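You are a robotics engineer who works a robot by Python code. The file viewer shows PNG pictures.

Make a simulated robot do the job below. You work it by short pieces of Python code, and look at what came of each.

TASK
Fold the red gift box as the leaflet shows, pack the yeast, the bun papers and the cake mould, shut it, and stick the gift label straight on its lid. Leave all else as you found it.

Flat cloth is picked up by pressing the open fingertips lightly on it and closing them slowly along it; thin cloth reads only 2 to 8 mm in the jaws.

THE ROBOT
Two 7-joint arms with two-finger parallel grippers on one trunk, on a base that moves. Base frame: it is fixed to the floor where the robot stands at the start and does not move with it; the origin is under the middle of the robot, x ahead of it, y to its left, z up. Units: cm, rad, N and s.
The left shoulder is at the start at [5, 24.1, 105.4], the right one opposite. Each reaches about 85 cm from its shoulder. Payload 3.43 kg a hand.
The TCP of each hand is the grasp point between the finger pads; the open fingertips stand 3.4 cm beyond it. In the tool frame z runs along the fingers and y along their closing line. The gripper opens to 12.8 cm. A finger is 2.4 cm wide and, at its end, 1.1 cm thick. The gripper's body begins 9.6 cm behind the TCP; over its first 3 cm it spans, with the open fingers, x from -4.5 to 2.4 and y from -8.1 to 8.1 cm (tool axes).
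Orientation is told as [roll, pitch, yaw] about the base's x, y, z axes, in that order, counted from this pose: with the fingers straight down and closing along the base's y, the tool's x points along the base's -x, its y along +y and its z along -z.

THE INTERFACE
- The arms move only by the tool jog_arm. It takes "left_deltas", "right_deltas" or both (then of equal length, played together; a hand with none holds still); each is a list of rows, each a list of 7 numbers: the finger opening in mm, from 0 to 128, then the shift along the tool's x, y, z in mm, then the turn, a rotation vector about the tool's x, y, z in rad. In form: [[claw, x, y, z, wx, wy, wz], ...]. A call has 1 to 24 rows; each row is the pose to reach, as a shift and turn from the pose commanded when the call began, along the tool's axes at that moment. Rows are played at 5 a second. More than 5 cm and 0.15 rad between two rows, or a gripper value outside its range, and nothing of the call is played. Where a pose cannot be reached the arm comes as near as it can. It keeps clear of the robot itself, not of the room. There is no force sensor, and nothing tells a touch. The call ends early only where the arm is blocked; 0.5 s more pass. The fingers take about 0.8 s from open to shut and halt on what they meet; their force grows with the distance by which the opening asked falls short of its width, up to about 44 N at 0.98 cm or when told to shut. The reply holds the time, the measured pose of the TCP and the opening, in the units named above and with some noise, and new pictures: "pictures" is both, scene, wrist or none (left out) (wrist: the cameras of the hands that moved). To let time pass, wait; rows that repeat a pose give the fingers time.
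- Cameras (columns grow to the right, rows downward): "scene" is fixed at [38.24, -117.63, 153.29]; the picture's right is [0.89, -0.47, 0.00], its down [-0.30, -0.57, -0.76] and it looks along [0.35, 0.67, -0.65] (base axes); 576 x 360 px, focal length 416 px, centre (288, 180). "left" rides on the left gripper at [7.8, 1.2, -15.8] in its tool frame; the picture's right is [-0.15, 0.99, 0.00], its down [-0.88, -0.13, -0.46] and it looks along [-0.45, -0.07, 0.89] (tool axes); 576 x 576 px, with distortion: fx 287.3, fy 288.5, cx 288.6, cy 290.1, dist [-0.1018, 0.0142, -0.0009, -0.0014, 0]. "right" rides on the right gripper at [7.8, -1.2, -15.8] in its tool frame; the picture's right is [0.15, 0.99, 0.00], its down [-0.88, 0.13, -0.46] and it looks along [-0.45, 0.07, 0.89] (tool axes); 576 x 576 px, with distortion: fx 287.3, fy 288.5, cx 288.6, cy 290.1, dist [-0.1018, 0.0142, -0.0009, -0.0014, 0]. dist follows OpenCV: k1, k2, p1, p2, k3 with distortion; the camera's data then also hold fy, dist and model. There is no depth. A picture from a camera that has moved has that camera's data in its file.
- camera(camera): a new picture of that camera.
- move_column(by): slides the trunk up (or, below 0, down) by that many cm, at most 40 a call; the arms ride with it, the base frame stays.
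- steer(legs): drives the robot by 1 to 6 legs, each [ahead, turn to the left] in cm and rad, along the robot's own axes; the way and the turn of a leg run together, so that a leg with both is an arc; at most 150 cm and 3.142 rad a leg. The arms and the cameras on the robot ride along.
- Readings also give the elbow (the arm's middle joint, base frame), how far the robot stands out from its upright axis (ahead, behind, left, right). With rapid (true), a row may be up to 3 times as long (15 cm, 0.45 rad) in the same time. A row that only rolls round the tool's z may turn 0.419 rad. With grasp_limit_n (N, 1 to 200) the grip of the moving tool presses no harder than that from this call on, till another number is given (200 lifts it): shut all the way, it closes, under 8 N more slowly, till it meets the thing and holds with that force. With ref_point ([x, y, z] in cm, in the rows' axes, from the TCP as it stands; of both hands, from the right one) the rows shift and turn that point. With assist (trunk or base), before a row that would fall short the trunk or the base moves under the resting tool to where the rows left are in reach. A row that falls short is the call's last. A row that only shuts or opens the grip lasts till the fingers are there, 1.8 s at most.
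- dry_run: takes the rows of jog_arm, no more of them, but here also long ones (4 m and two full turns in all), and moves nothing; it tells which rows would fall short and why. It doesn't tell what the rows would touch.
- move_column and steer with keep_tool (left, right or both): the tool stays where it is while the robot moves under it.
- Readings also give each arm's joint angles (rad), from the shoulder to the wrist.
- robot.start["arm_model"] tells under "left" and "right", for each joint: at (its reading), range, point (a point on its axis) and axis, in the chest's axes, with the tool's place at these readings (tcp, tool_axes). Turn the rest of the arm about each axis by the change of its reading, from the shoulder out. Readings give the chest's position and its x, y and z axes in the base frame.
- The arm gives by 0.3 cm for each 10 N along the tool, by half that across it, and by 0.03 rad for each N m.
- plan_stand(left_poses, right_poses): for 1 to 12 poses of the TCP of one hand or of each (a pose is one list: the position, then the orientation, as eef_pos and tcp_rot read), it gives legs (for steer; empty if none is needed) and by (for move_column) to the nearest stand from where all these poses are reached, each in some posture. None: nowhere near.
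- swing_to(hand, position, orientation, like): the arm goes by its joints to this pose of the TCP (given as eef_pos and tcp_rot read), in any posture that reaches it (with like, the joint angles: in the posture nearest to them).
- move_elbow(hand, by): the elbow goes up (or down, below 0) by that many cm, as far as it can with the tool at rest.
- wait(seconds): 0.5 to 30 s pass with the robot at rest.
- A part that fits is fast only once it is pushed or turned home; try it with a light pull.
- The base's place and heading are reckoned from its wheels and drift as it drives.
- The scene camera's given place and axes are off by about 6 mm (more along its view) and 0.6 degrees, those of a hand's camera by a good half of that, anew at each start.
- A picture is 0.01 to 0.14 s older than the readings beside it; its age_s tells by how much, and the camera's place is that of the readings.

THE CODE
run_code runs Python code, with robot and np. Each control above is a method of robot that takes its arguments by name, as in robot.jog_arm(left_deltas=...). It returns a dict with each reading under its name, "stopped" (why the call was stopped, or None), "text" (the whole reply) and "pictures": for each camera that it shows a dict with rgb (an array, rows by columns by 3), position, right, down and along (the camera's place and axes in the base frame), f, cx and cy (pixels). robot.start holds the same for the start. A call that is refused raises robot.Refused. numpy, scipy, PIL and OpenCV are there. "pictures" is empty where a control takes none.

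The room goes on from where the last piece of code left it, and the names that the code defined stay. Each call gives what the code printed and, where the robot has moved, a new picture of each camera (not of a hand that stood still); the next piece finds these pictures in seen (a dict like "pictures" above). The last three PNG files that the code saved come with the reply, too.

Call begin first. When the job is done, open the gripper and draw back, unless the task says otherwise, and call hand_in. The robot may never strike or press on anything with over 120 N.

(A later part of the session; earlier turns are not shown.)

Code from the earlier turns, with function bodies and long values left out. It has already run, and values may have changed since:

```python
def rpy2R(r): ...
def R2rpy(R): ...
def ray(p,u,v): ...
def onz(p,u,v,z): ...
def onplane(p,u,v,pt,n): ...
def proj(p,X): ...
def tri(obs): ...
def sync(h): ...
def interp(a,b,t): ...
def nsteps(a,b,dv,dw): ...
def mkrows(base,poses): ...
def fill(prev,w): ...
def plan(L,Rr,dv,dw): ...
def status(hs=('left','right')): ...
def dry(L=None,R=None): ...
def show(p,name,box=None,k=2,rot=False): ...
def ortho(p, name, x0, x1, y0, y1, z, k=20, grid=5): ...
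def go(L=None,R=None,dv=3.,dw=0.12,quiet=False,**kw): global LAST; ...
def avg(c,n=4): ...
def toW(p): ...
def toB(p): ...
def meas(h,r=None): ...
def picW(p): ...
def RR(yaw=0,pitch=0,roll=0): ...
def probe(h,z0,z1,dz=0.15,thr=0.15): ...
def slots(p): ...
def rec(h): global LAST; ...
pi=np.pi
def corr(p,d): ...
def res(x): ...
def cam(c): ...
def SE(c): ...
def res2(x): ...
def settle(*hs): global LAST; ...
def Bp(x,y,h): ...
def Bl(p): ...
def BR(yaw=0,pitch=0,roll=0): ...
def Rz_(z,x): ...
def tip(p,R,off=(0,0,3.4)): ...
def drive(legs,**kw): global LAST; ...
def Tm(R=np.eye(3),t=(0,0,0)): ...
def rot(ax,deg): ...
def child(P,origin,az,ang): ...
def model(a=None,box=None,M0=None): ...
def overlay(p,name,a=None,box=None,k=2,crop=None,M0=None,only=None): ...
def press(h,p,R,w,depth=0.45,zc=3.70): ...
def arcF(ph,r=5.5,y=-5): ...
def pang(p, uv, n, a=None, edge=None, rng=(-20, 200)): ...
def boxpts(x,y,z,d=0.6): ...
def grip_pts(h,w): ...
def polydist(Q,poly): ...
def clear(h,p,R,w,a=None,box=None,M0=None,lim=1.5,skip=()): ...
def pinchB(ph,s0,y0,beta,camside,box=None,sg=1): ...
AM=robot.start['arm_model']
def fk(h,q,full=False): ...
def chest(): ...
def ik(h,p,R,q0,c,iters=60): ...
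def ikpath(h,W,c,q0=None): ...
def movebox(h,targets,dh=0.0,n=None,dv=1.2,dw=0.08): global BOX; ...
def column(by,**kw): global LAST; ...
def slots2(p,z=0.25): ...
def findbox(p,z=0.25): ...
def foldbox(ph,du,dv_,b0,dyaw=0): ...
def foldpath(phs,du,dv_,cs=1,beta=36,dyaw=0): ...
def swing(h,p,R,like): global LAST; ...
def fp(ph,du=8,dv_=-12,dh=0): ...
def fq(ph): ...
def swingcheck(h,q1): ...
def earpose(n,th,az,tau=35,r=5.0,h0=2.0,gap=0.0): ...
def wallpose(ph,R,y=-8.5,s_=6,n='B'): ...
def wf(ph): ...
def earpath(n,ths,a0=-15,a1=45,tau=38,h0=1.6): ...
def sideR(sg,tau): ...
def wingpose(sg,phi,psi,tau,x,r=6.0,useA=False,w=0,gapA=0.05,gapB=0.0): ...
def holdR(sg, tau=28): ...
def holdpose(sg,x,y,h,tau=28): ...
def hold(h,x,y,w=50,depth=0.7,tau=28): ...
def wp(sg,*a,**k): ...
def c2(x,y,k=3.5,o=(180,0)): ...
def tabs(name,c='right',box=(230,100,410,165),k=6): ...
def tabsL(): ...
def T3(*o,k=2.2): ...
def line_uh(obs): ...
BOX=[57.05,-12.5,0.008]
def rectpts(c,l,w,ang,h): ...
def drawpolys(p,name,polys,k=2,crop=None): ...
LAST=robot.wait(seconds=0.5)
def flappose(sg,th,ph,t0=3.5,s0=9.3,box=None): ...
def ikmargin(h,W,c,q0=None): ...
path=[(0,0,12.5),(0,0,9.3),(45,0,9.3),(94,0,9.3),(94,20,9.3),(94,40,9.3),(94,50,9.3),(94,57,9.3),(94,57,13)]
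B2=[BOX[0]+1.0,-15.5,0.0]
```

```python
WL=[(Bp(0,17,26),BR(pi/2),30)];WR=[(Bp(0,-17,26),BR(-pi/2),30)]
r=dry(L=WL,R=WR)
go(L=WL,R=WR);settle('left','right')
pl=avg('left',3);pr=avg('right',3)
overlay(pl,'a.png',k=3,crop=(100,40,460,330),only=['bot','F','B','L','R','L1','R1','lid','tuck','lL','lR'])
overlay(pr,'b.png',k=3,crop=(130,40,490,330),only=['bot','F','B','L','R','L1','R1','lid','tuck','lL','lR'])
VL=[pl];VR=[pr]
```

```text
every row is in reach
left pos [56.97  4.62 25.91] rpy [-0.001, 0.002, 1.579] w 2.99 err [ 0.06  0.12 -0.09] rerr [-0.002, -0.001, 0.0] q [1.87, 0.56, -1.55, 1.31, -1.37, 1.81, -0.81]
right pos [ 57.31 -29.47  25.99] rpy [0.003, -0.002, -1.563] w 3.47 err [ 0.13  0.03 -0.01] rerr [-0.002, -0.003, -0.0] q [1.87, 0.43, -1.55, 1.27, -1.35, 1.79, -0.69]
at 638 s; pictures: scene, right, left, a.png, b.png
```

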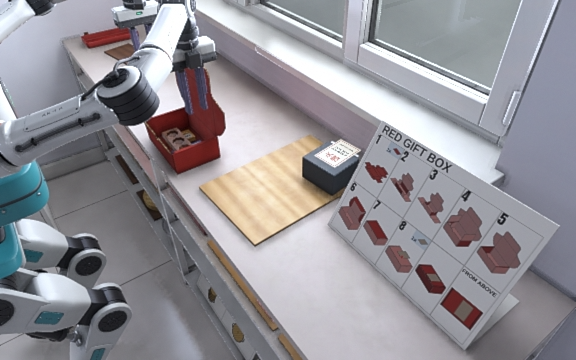

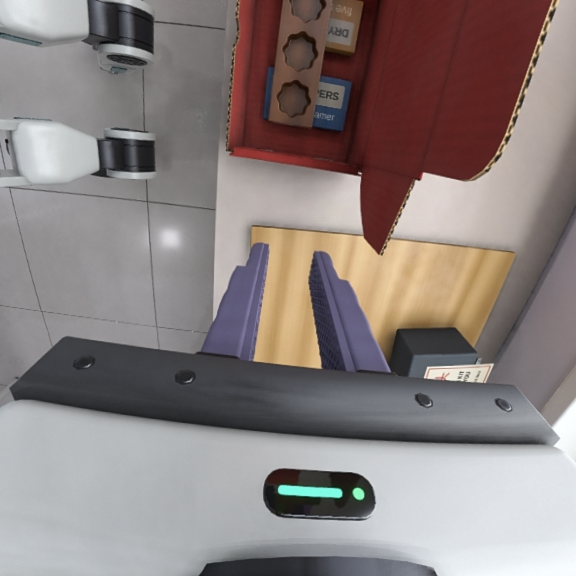

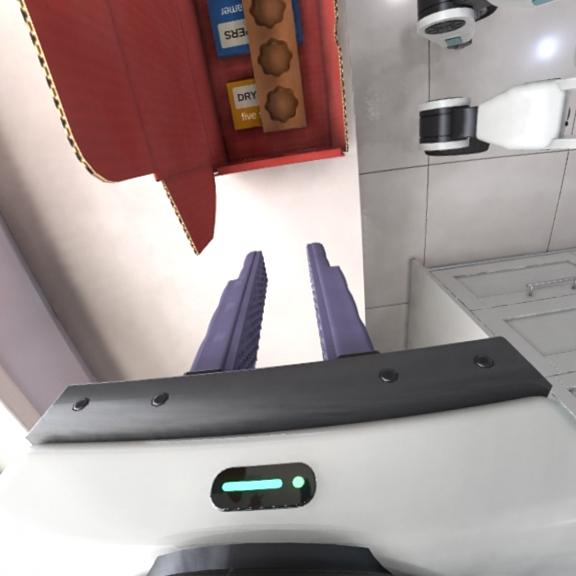

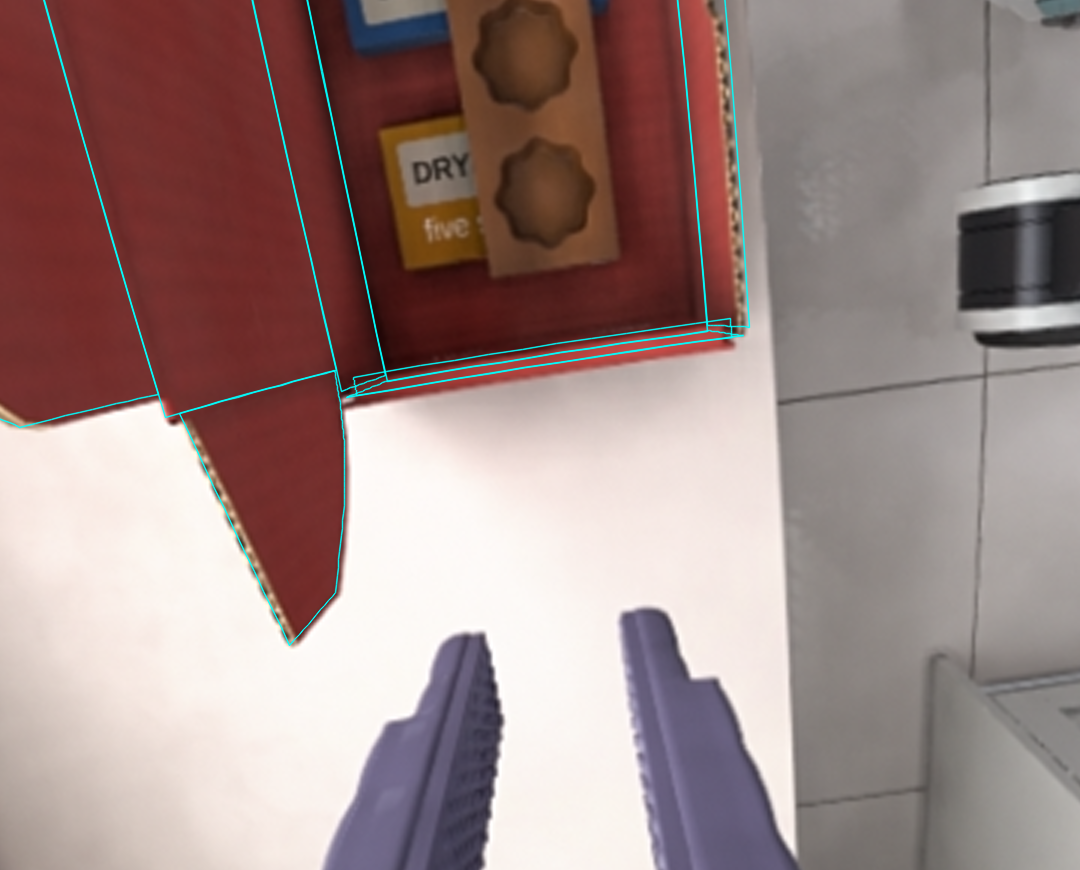

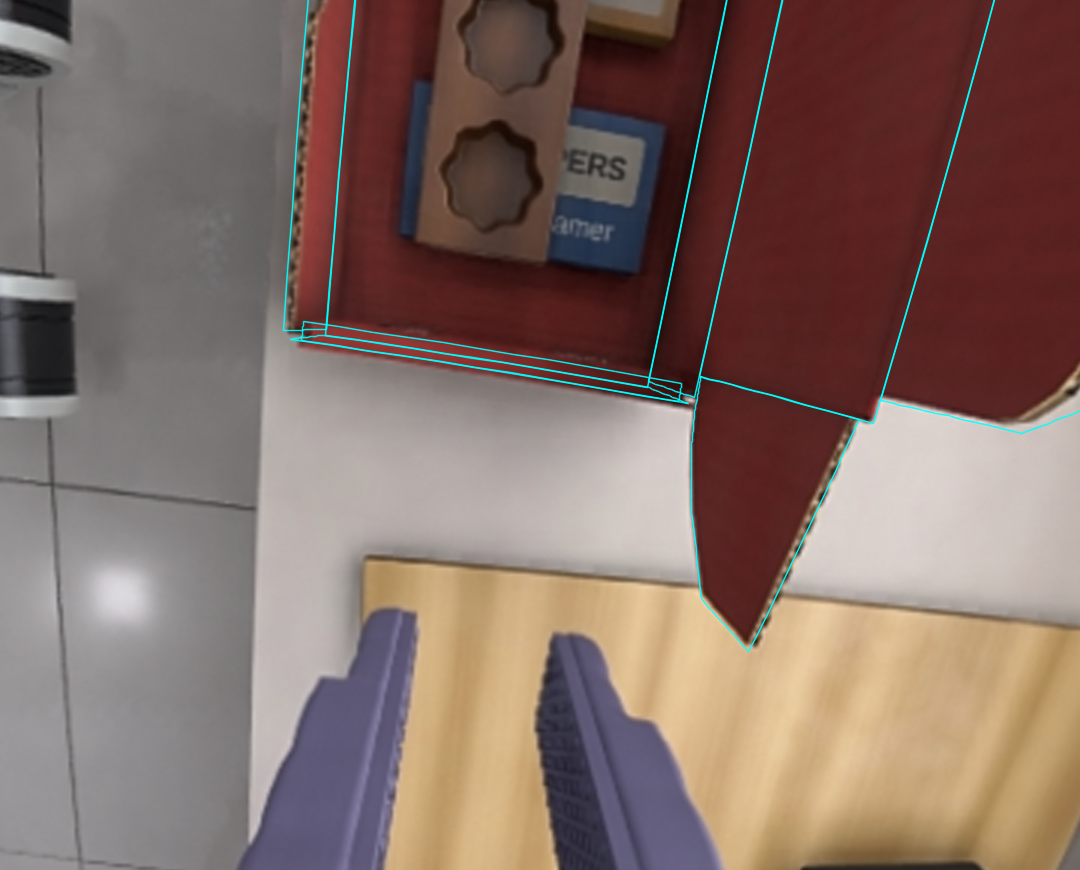

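```python
WL=[flappose(1,0,0,t0=3.8,s0=14.3)+(26,)];WR=[flappose(-1,0,0,t0=3.8,s0=14.3)+(26,)]
for h,W_ in(('left',WL),('right',WR)):
    for w in plan(W_ if h=='left' else None,W_ if h=='right' else None,1.5,.1)[h]:
        print(h,Bl(w[0]).round(1),clear(h,w[0],w[1],w[2],lim=2))
r=dry(L=WL,R=WR)
if 'every row' in r['text']:
    go(L=WL,R=WR,dv=2);settle('left','right')
    pl=avg('left',3);pr=avg('right',3)
    overlay(pl,'a.png',k=3,crop=(140,80,440,330),only=['F','B','L1','R1','lid','tuck','lL','lR'])
    overlay(pr,'b.png',k=3,crop=(140,80,440,330),only=['F','B','L1','R1','lid','tuck','lL','lR'])
    VL.append(pl);VR.append(pr)
```

```text
left [ 1.4 16.6 25.8] {}
left [ 2.8 16.1 25.8] {}
left [ 4.1 15.6 25.7] {}
left [ 5.4 15.1 25.6] {}
left [ 6.8 14.6 25.6] {'f-:lL': 1.9}
left [ 8.1 14.  25.5] {}
right [  1.5 -16.5  25.9] {}
right [  2.8 -16.   25.8] {}
right [  4.1 -15.5  25.7] {}
right [  5.5 -15.   25.7] {}
right [  6.8 -14.5  25.6] {'f+:lR': 1.9}
right [  8.1 -14.1  25.5] {}
every row is in reach
left pos [64.72  1.63 25.62] rpy [0.033, -0.005, 1.58] w 3.02 err [-0.35  0.02  0.14] rerr [0.005, -0.002, 0.001] q [1.84, 0.18, -1.59, 0.62, -1.43, 1.83, -1.12]
right pos [ 65.21 -26.71  25.5 ] rpy [-0.033, 0.003, -1.562] w 2.65 err [-0.09 -0.22  0.02] rerr [0.003, -0.002, 0.001] q [1.83, 0.02, -1.59, 0.48, -1.42, 1.83, -1.09]
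at 640 s; pictures: scene, right, left, a.png, b.png
```

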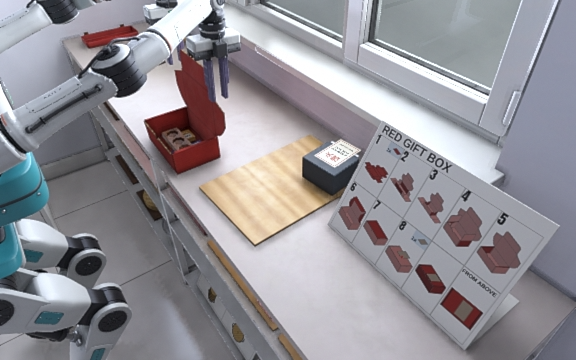

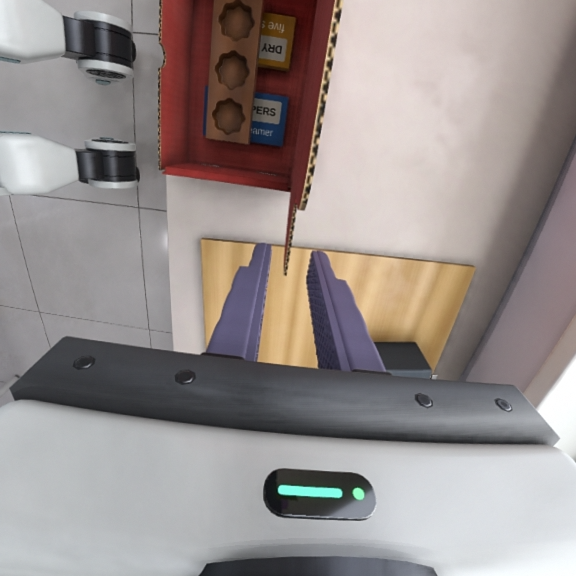

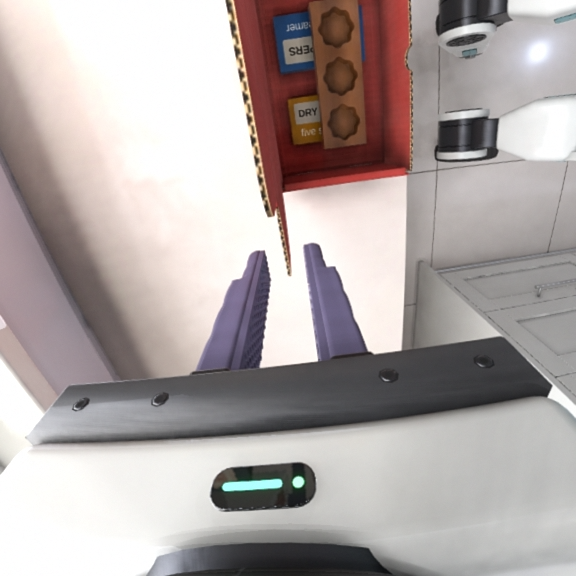

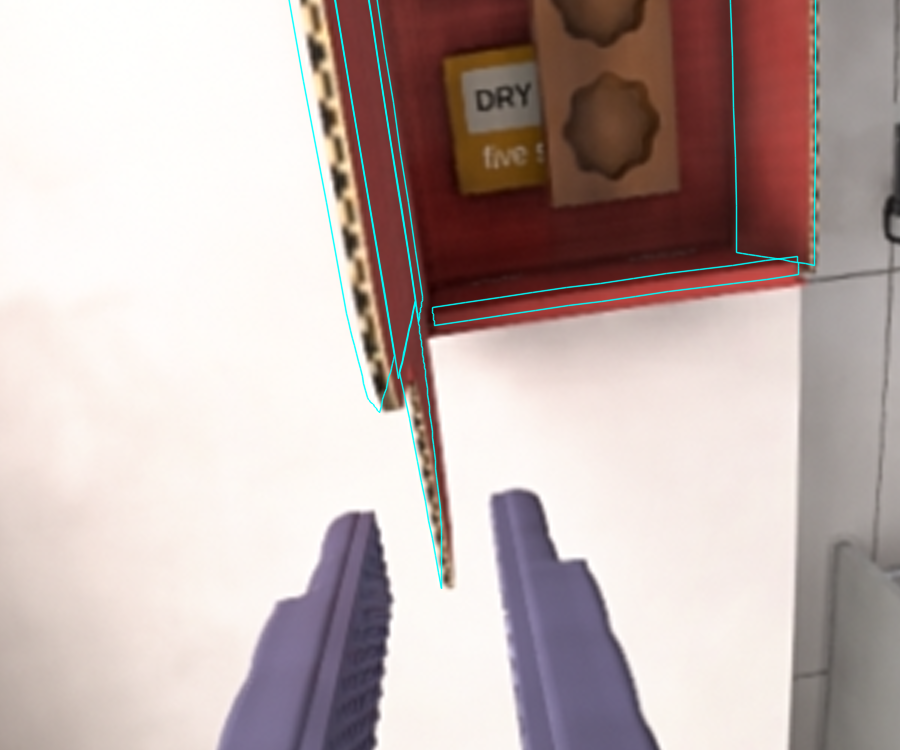

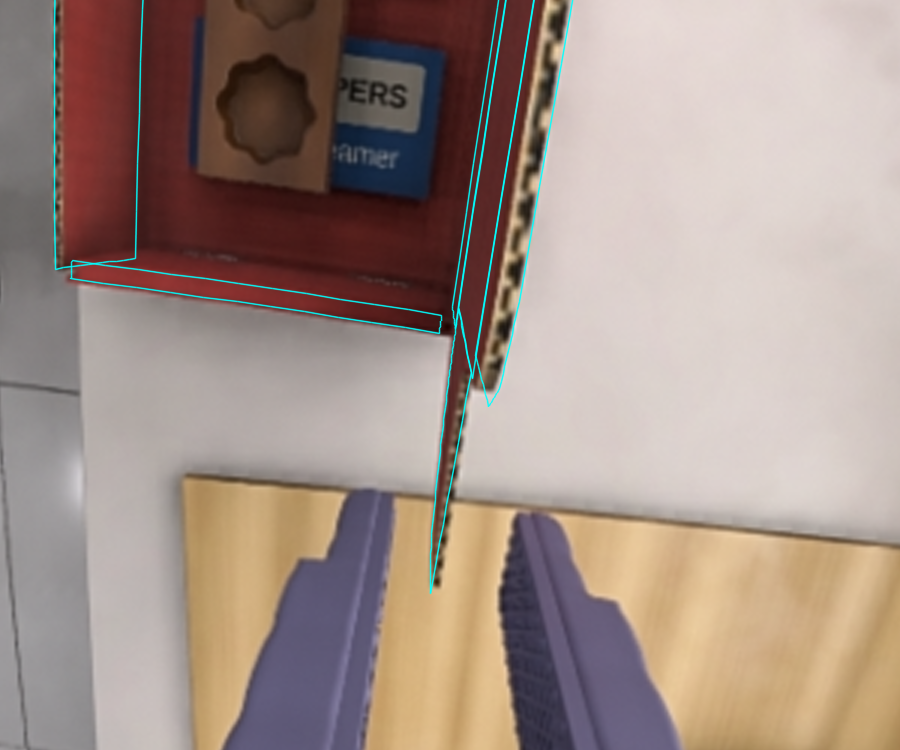

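```python
BOX=[57.02,-12.43,0.014]
T0=3.6
go(L=[flappose(1,0,0,T0,10.5)],R=[flappose(-1,0,0,T0,10.5)],dv=1.5,quiet=True);settle('left','right')
go(L=[flappose(1,0,0,T0,9.3)],R=[flappose(-1,0,0,T0,9.3)],dv=0.8,quiet=True);settle('left','right')
go(L=[flappose(1,0,0,T0,9.3)+(12,)],R=[flappose(-1,0,0,T0,9.3)+(12,)],dv=0.8)
go(L=[(None,None,0)],R=[(None,None,0)],grasp_limit_n=22)
ths=np.linspace(0,45,7)[1:]
WL=[flappose(1,t,0,T0) for t in ths];WR=[flappose(-1,t,0,T0) for t in ths]
go(L=WL,R=WR,dw=0.14)
pl=avg('left',2);pr=avg('right',2);a=dict(lL=45,lR=45)
overlay(pl,'a.png',a,k=2.5,crop=(100,40,480,330),only=['F','B','L1','R1','lid','tuck','lL','lR'])
overlay(pr,'b.png',a,k=2.5,crop=(100,40,480,330),only=['F','B','L1','R1','lid','tuck','lL','lR'])
```

```text
left pos [64.91  1.69 20.4 ] rpy [0.035, -0.003, 1.588] w 1.24 err [ 0.12  0.16 -0.09] rerr [0.003, 0.0, 0.003] q [1.76, 0.23, -1.6, 0.73, -1.44, 1.74, -1.07]
right pos [ 65.21 -26.25  20.57] rpy [-0.029, 0.002, -1.565] w 1.41 err [ 0.03 -0.09  0.08] rerr [0.002, -0.006, -0.008] q [1.76, 0.1, -1.6, 0.65, -1.43, 1.73, -0.99]
left pos [64.91  1.71 20.39] rpy [0.032, -0.002, 1.585] w 0.17 err [ 0.13  0.18 -0.1 ] rerr [0.002, -0.003, 0.0] q [1.76, 0.24, -1.6, 0.74, -1.44, 1.74, -1.06]
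right pos [ 65.19 -26.21  20.54] rpy [-0.029, 0.003, -1.561] w 0.2 err [ 0.02 -0.04  0.05] rerr [0.003, -0.006, -0.004] q [1.76, 0.09, -1.6, 0.65, -1.43, 1.74, -1.0]
left pos [62.41  0.54 20.54] rpy [0.019, -0.023, 2.366] w 0.21 err [ 0.16  0.1  -0.04] rerr [0.003, -0.005, -0.004] q [1.77, 0.32, -1.6, 0.96, -1.42, 1.73, -0.15]
right pos [ 62.64 -25.17  20.66] rpy [-0.025, -0.016, -2.342] w 0.2 err [ 0.03 -0.02  0.08] rerr [0.006, -0.006, -0.0] q [1.77, 0.18, -1.6, 0.88, -1.4, 1.72, -0.07]
at 647 s; pictures: scene, right, left, a.png, b.png
```

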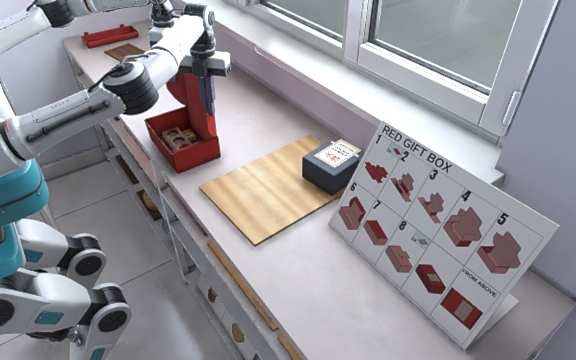

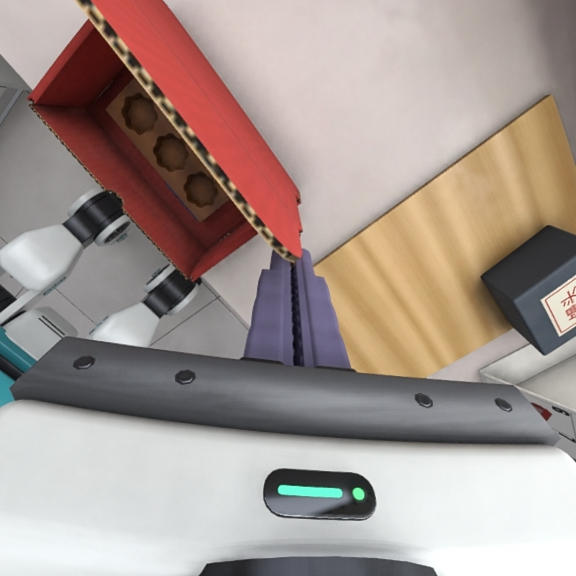

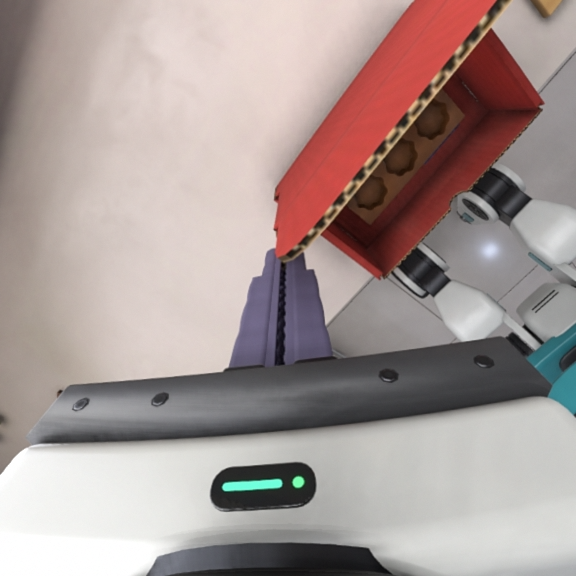

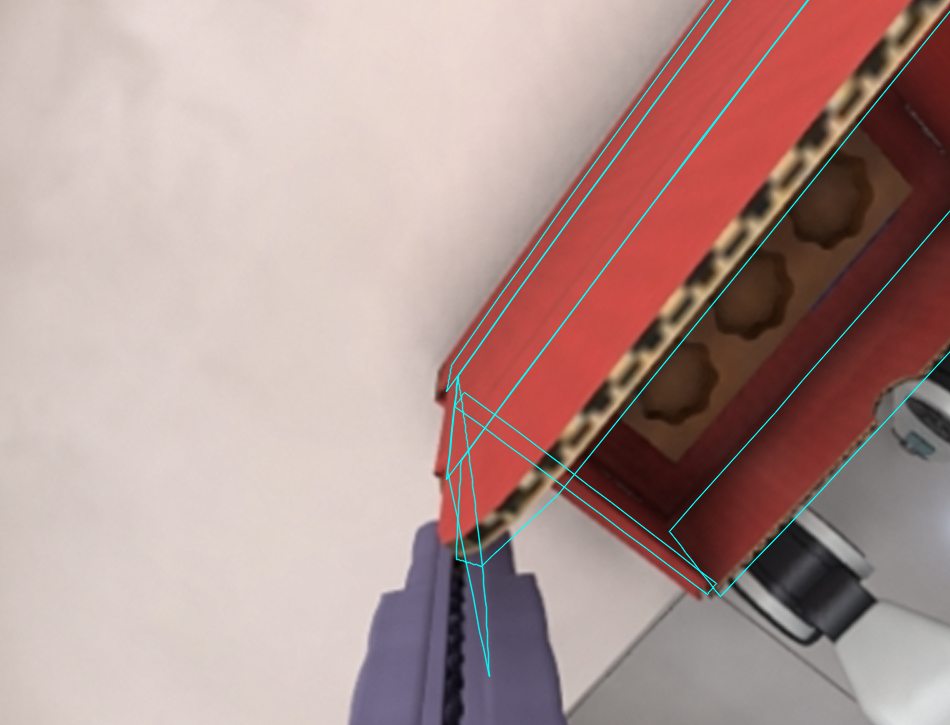

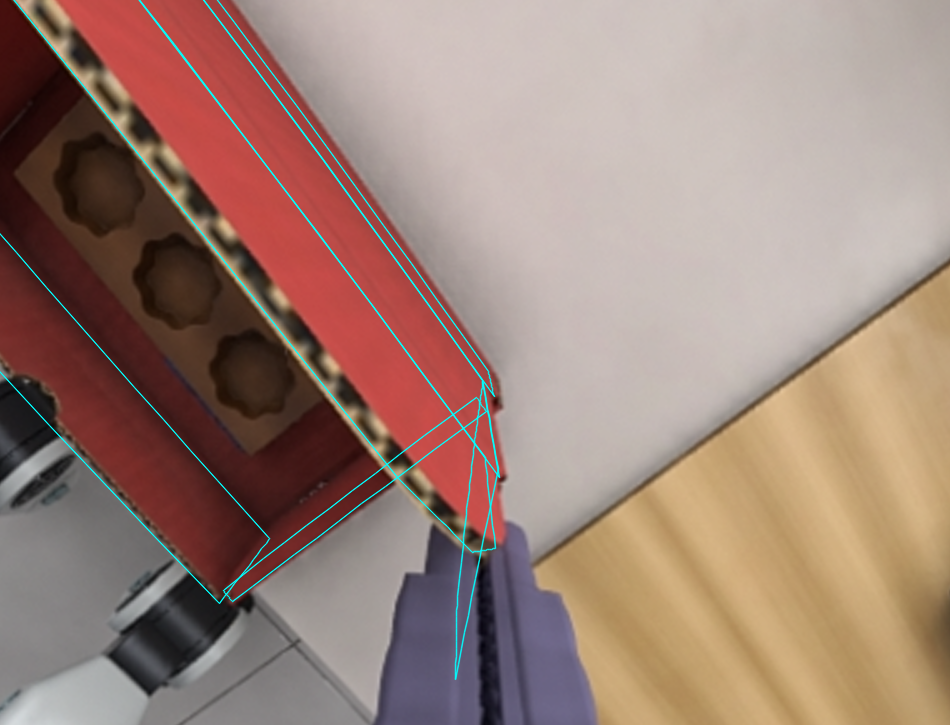

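```python
ths=np.linspace(45,94,8)[1:]
WL=[flappose(1,t,0,T0) for t in ths];WR=[flappose(-1,t,0,T0) for t in ths]
go(L=WL,R=WR,dw=0.14)
a=dict(lL=94,lR=94)
pl=avg('left',2);pr=avg('right',2);ps=avg('scene',3)
overlay(pl,'a.png',a,k=2.5,crop=(100,80,480,370),only=['F','B','L1','R1','lid','tuck','lL','lR'])
overlay(pr,'b.png',a,k=2.5,crop=(100,80,480,370),only=['F','B','L1','R1','lid','tuck','lL','lR'])
show(ps,'c.png',(120,30,270,190),5)
phs=np.linspace(0,56,9)[1:]
r=dry(L=[flappose(1,94,f,T0) for f in phs]+[flappose(1,94,56,T0,13)],R=[flappose(-1,94,f,T0) for f in phs]+[flappose(-1,94,56,T0,13)])
```

```text
left pos [61.43 -2.17 20.56] rpy [-0.001, -0.032, -3.058] w 0.21 err [ 0.18  0.21 -0.05] rerr [-0.001, -0.003, -0.0] q [1.78, 0.29, -1.62, 1.0, -1.39, 1.71, 0.78]
right pos [ 61.58 -22.29  20.67] rpy [-0.003, -0.03, 3.083] w 0.2 err [0.05 0.08 0.06] rerr [0.005, -0.005, -0.003] q [1.8, 0.13, -1.66, 0.89, -1.34, 1.69, 0.84]
every row is in reach
at 649 s; pictures: scene, right, left, a.png, b.png, c.png
```

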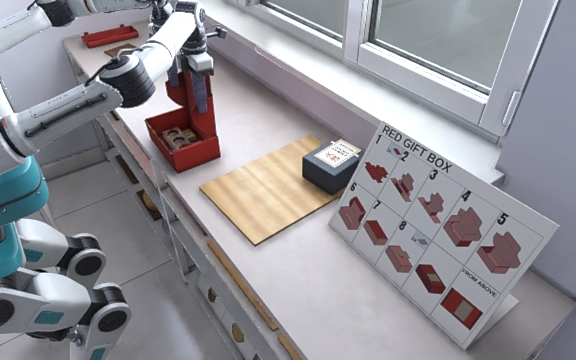

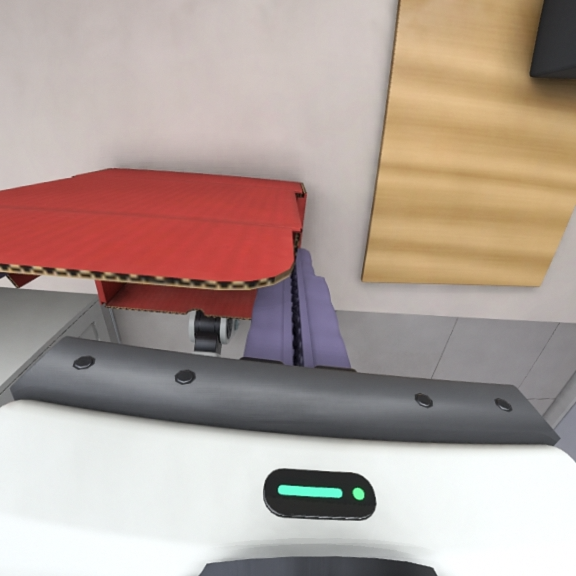

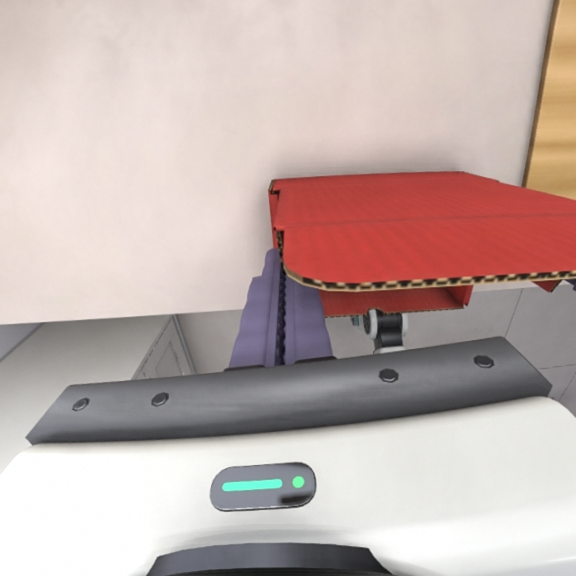

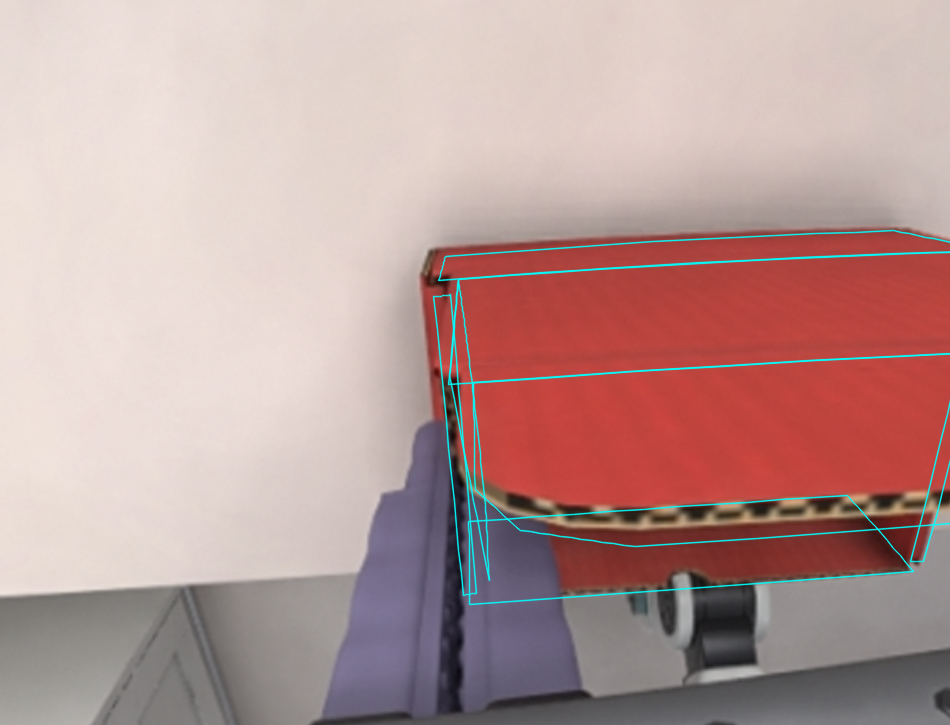

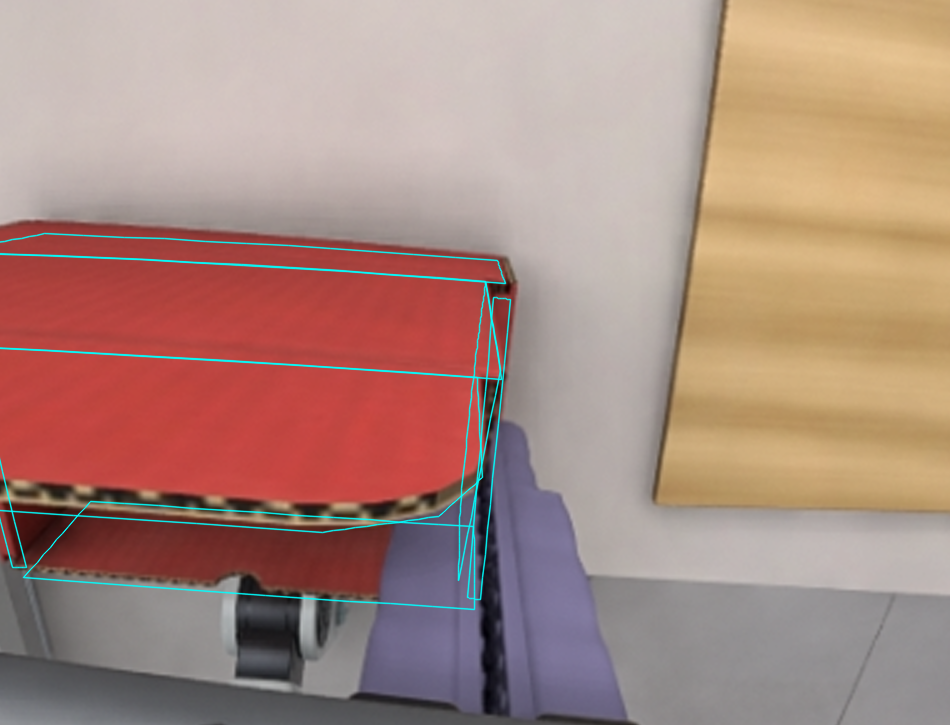

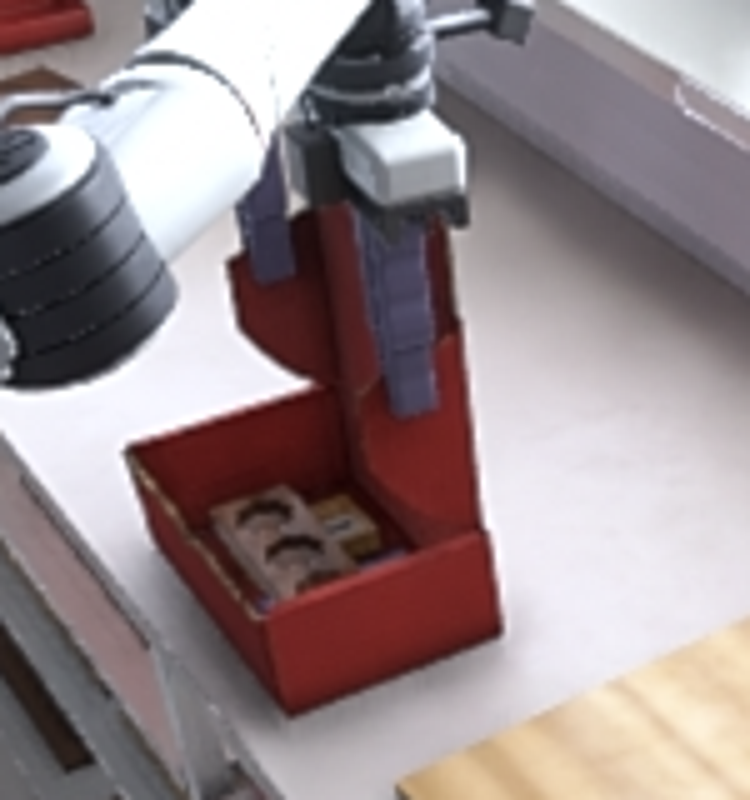

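```python
phs=np.linspace(0,32,9)[1:]
go(L=[flappose(1,94,f,T0) for f in phs],R=[flappose(-1,94,f,T0) for f in phs])
a=dict(lL=94,lR=94,lid=32)
pl=avg('left',2);pr=avg('right',2);ps=avg('scene',3)
overlay(pl,'a.png',a,k=3,crop=(160,100,480,370),only=['F','B','L1','R1','lid','tuck'])
overlay(pr,'b.png',a,k=3,crop=(100,100,420,370),only=['F','B','L1','R1','lid','tuck'])
show(ps,'c.png',(120,50,270,190),6)
```

```text
left pos [54.98 -2.37 17.03] rpy [0.037, 0.537, -3.051] w 0.21 err [0.05 0.09 0.03] rerr [0.004, -0.014, -0.002] q [1.85, 0.66, -1.78, 2.0, -1.92, 1.34, 1.48]
right pos [ 55.31 -22.36  17.09] rpy [-0.04, 0.536, 3.078] w 0.2 err [0.1  0.09 0.09] rerr [-0.001, -0.014, 0.003] q [1.9, 0.45, -1.82, 1.92, -1.87, 1.33, 1.6]
at 651 s; pictures: scene, right, left, a.png, b.png, c.png
```

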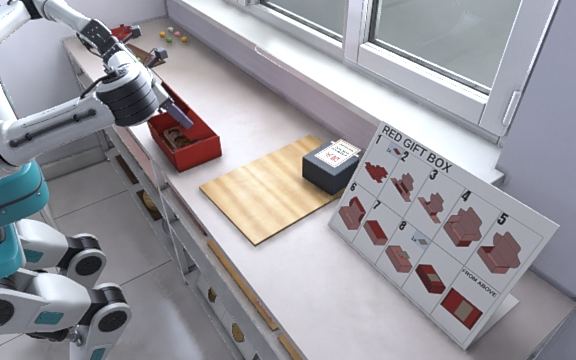

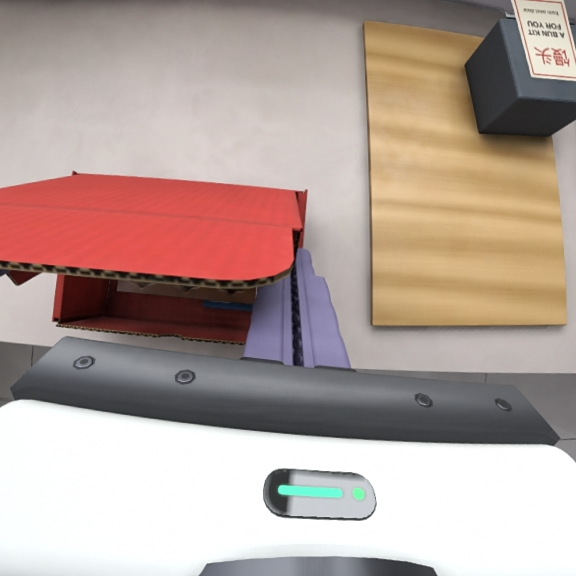

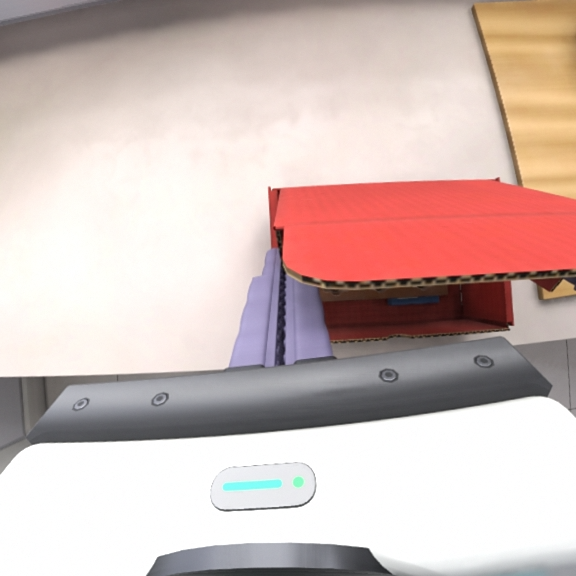

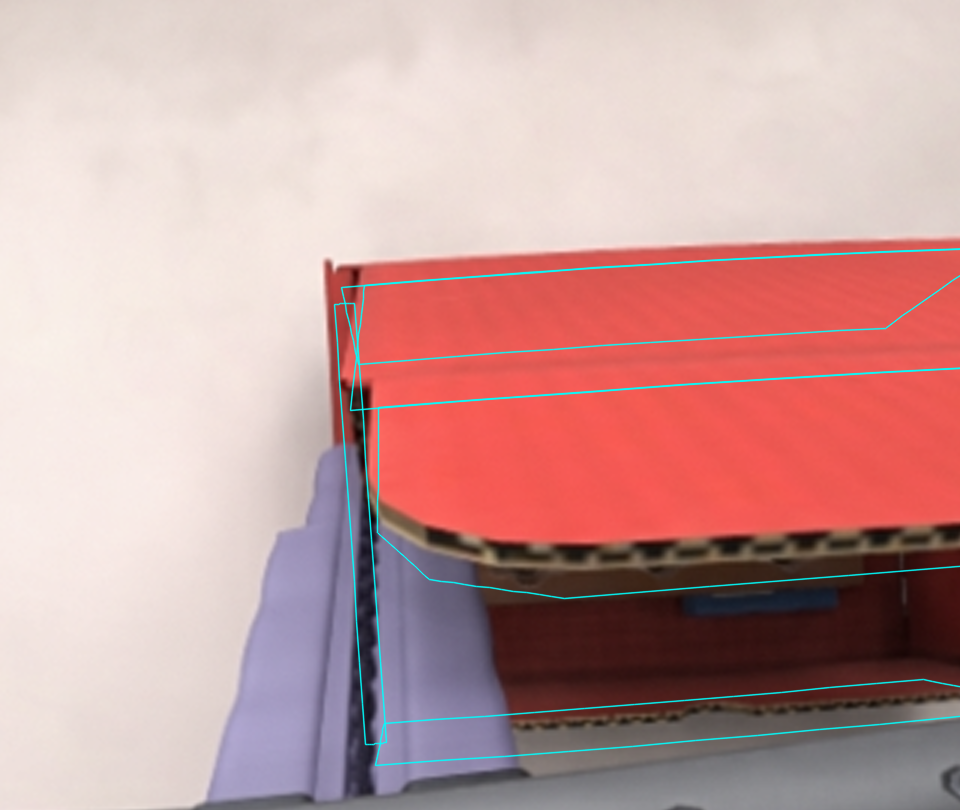

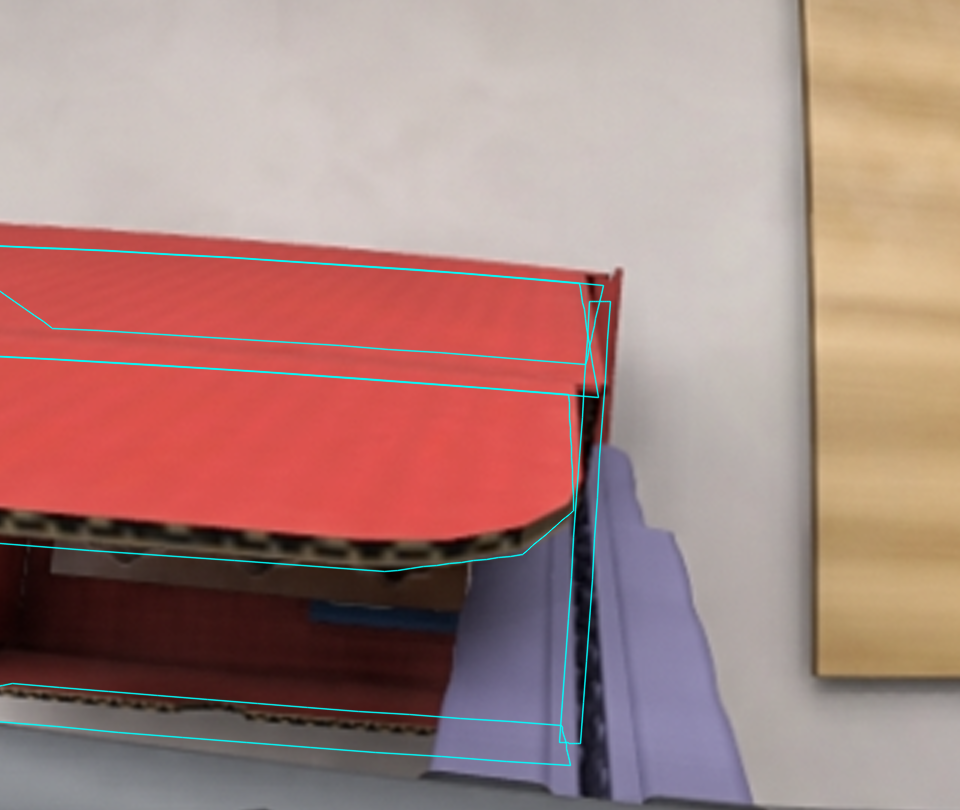

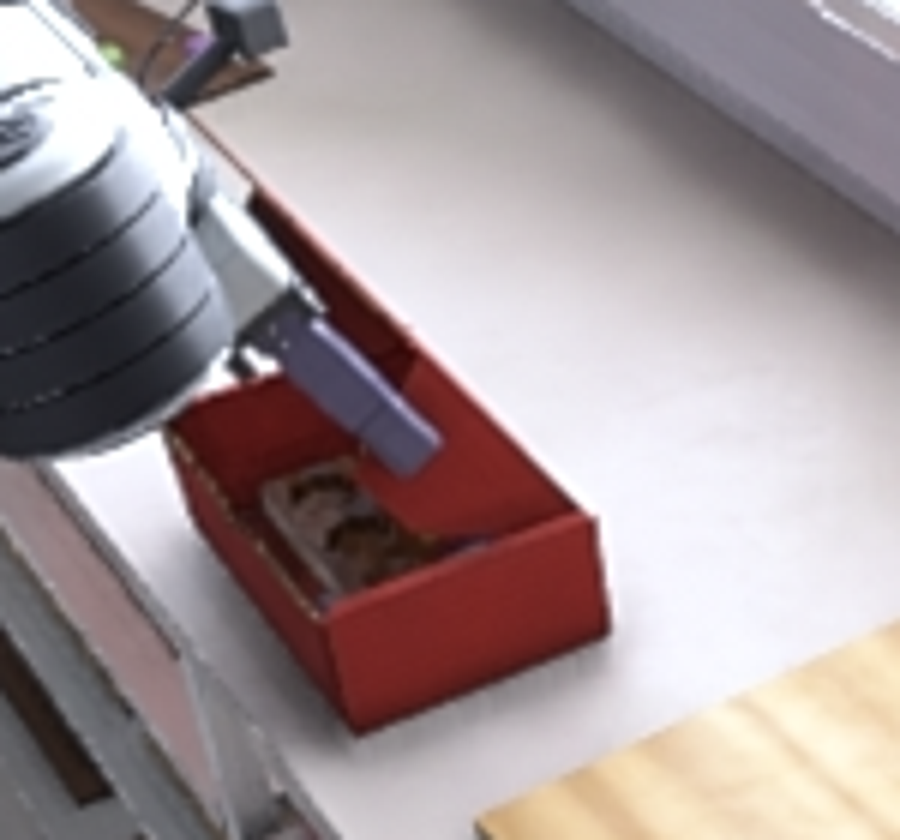

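```python
phs=np.linspace(32,55,7)[1:]
def fp2(sg,f,s0=9.3,dz=-0.25):
    p,R=flappose(sg,94,f,T0,s0);return p+[0,0,dz],R
go(L=[fp2(1,f) for f in phs],R=[fp2(-1,f) for f in phs])
a=dict(lL=94,lR=94,lid=55)
pl=avg('left',2);pr=avg('right',2);ps=avg('scene',3)
overlay(pl,'a.png',a,k=3,crop=(200,100,520,370),only=['F','B','L1','R1','lid','tuck'])
overlay(pr,'b.png',a,k=3,crop=(60,100,380,370),only=['F','B','L1','R1','lid','tuck'])
show(ps,'c.png',(120,50,270,190),6)
```

```text
left pos [52.33 -2.39 12.3 ] rpy [0.086, 0.931, -3.016] w 0.21 err [ 0.24  0.11 -0.02] rerr [0.005, -0.009, 0.001] q [1.64, 0.66, -1.99, 2.31, -2.73, 1.47, 1.95]
right pos [ 52.51 -22.33  12.57] rpy [-0.092, 0.929, 3.038] w 0.2 err [0.13 0.16 0.25] rerr [-0.001, -0.007, -0.002] q [1.75, 0.36, -2.06, 2.2, -2.58, 1.5, 2.14]
at 653 s; pictures: scene, right, left, a.png, b.png, c.png
```

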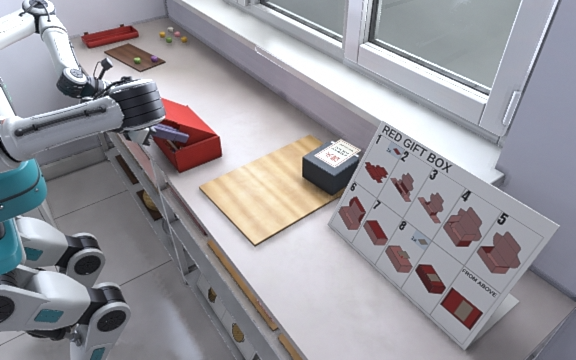

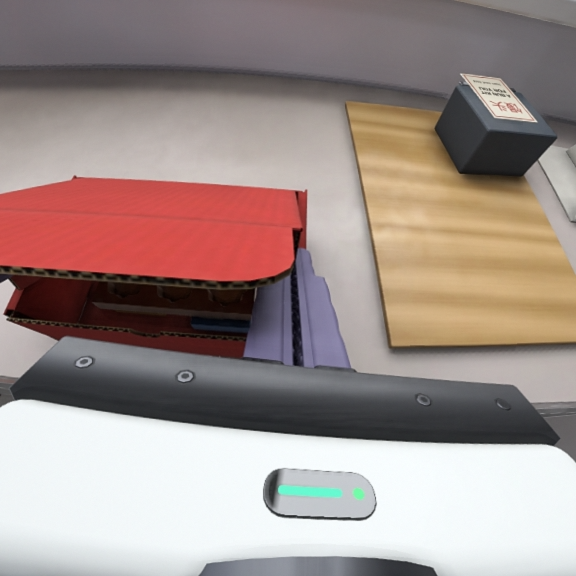

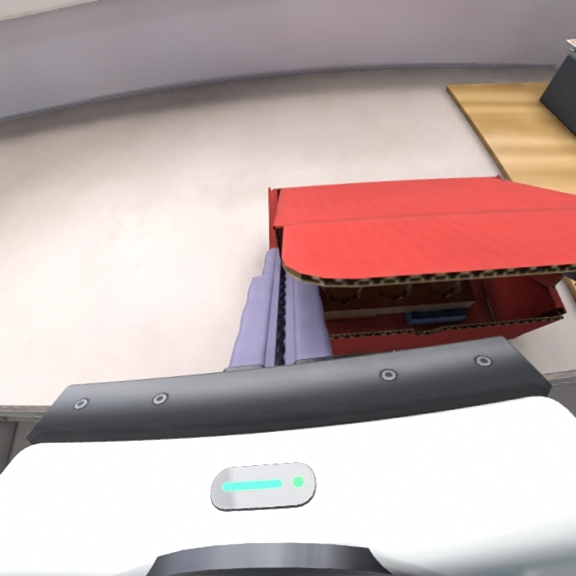

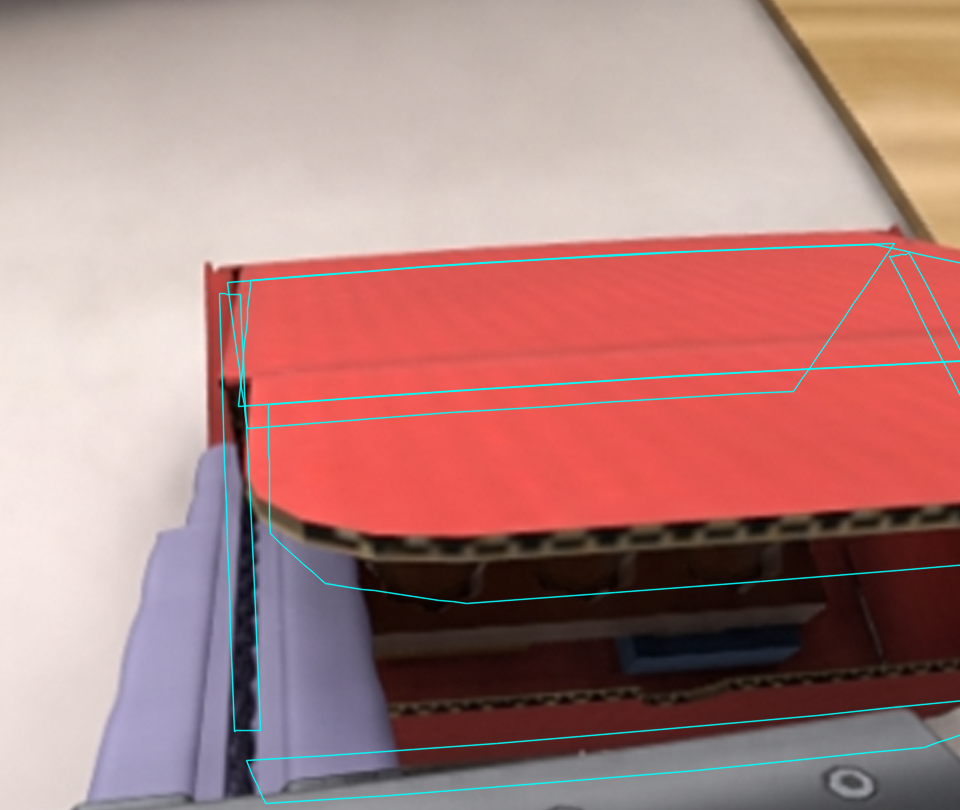

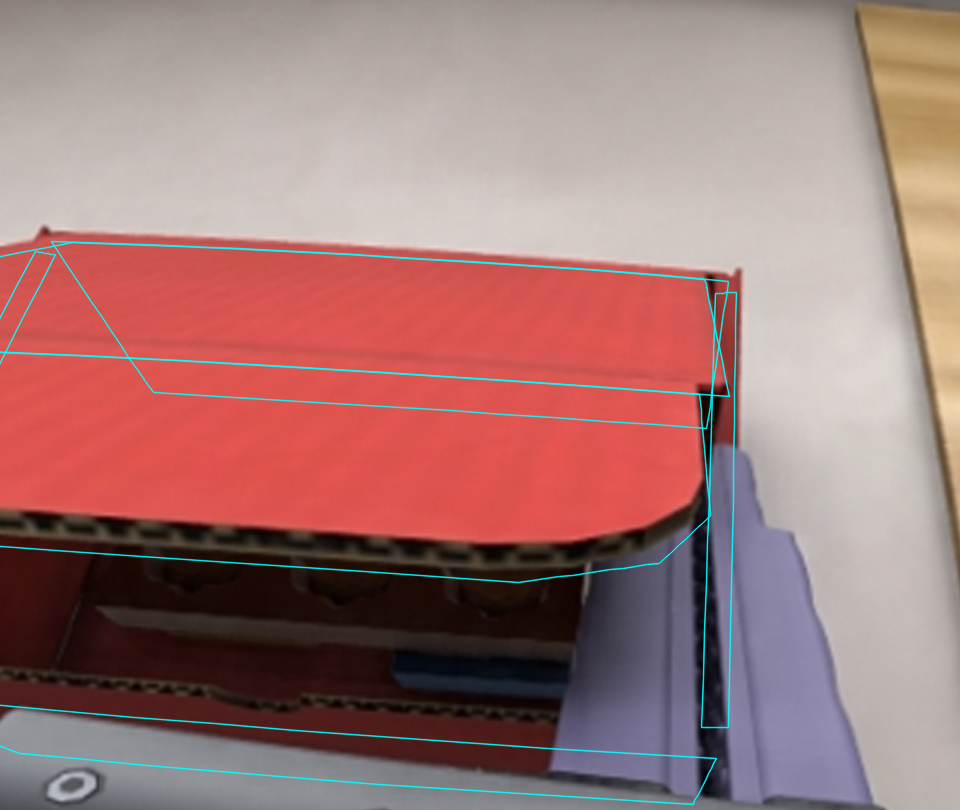

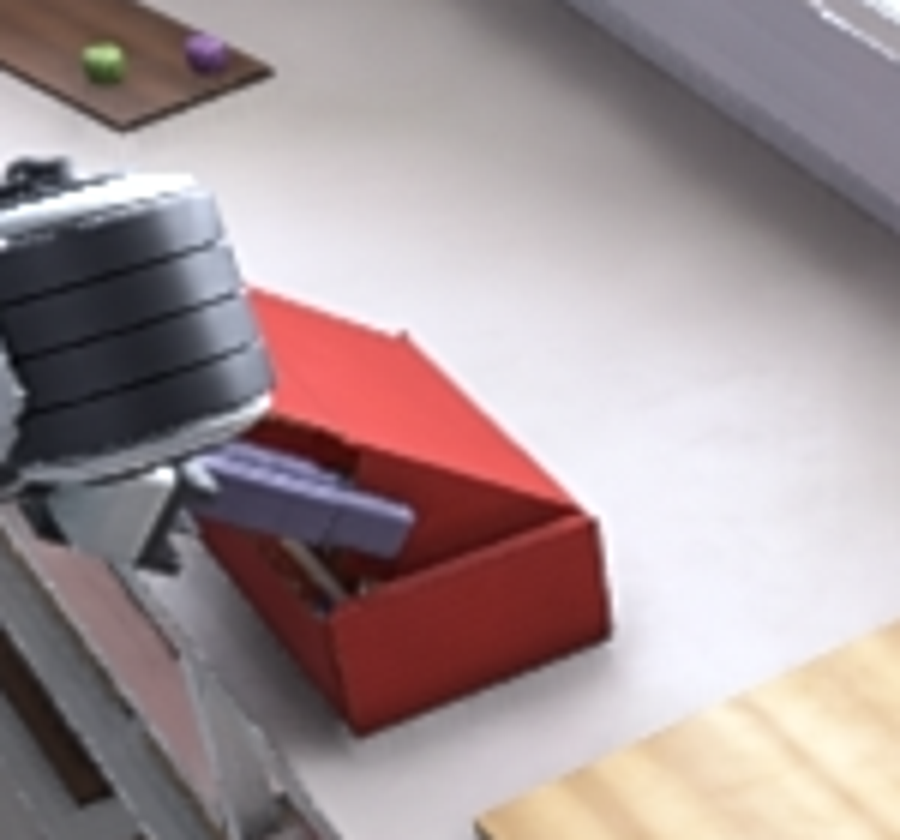

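```python
go(L=[(None,None,12)]*4,R=[(None,None,12)]*4,quiet=True)
LAST=robot.wait(seconds=0.7);status()
ps=avg('scene',3);show(ps,'c.png',(120,50,270,190),6)
pl=avg('left',2);pr=avg('right',2)
overlay(pl,'a.png',a,k=3,crop=(200,100,520,370),only=['F','B','L1','R1','lid','tuck'])
WL=[fp2(1,55,14)];WR=[fp2(-1,55,14)]
r=dry(L=WL,R=WR)
```

```text
left pos [52.33 -2.38 12.26] rpy [0.084, 0.931, -3.016] w 1.18 err [ 0.24  0.12 -0.06] rerr [0.006, -0.008, 0.003] q [1.64, 0.65, -1.99, 2.31, -2.73, 1.47, 1.95]
right pos [ 52.49 -22.35  12.39] rpy [-0.093, 0.928, 3.027] w 1.2 err [0.12 0.15 0.07] rerr [-0.0, -0.006, -0.012] q [1.74, 0.35, -2.06, 2.2, -2.58, 1.51, 2.15]
every row is in reach
at 655 s; pictures: scene, right, left, c.png, a.png
```

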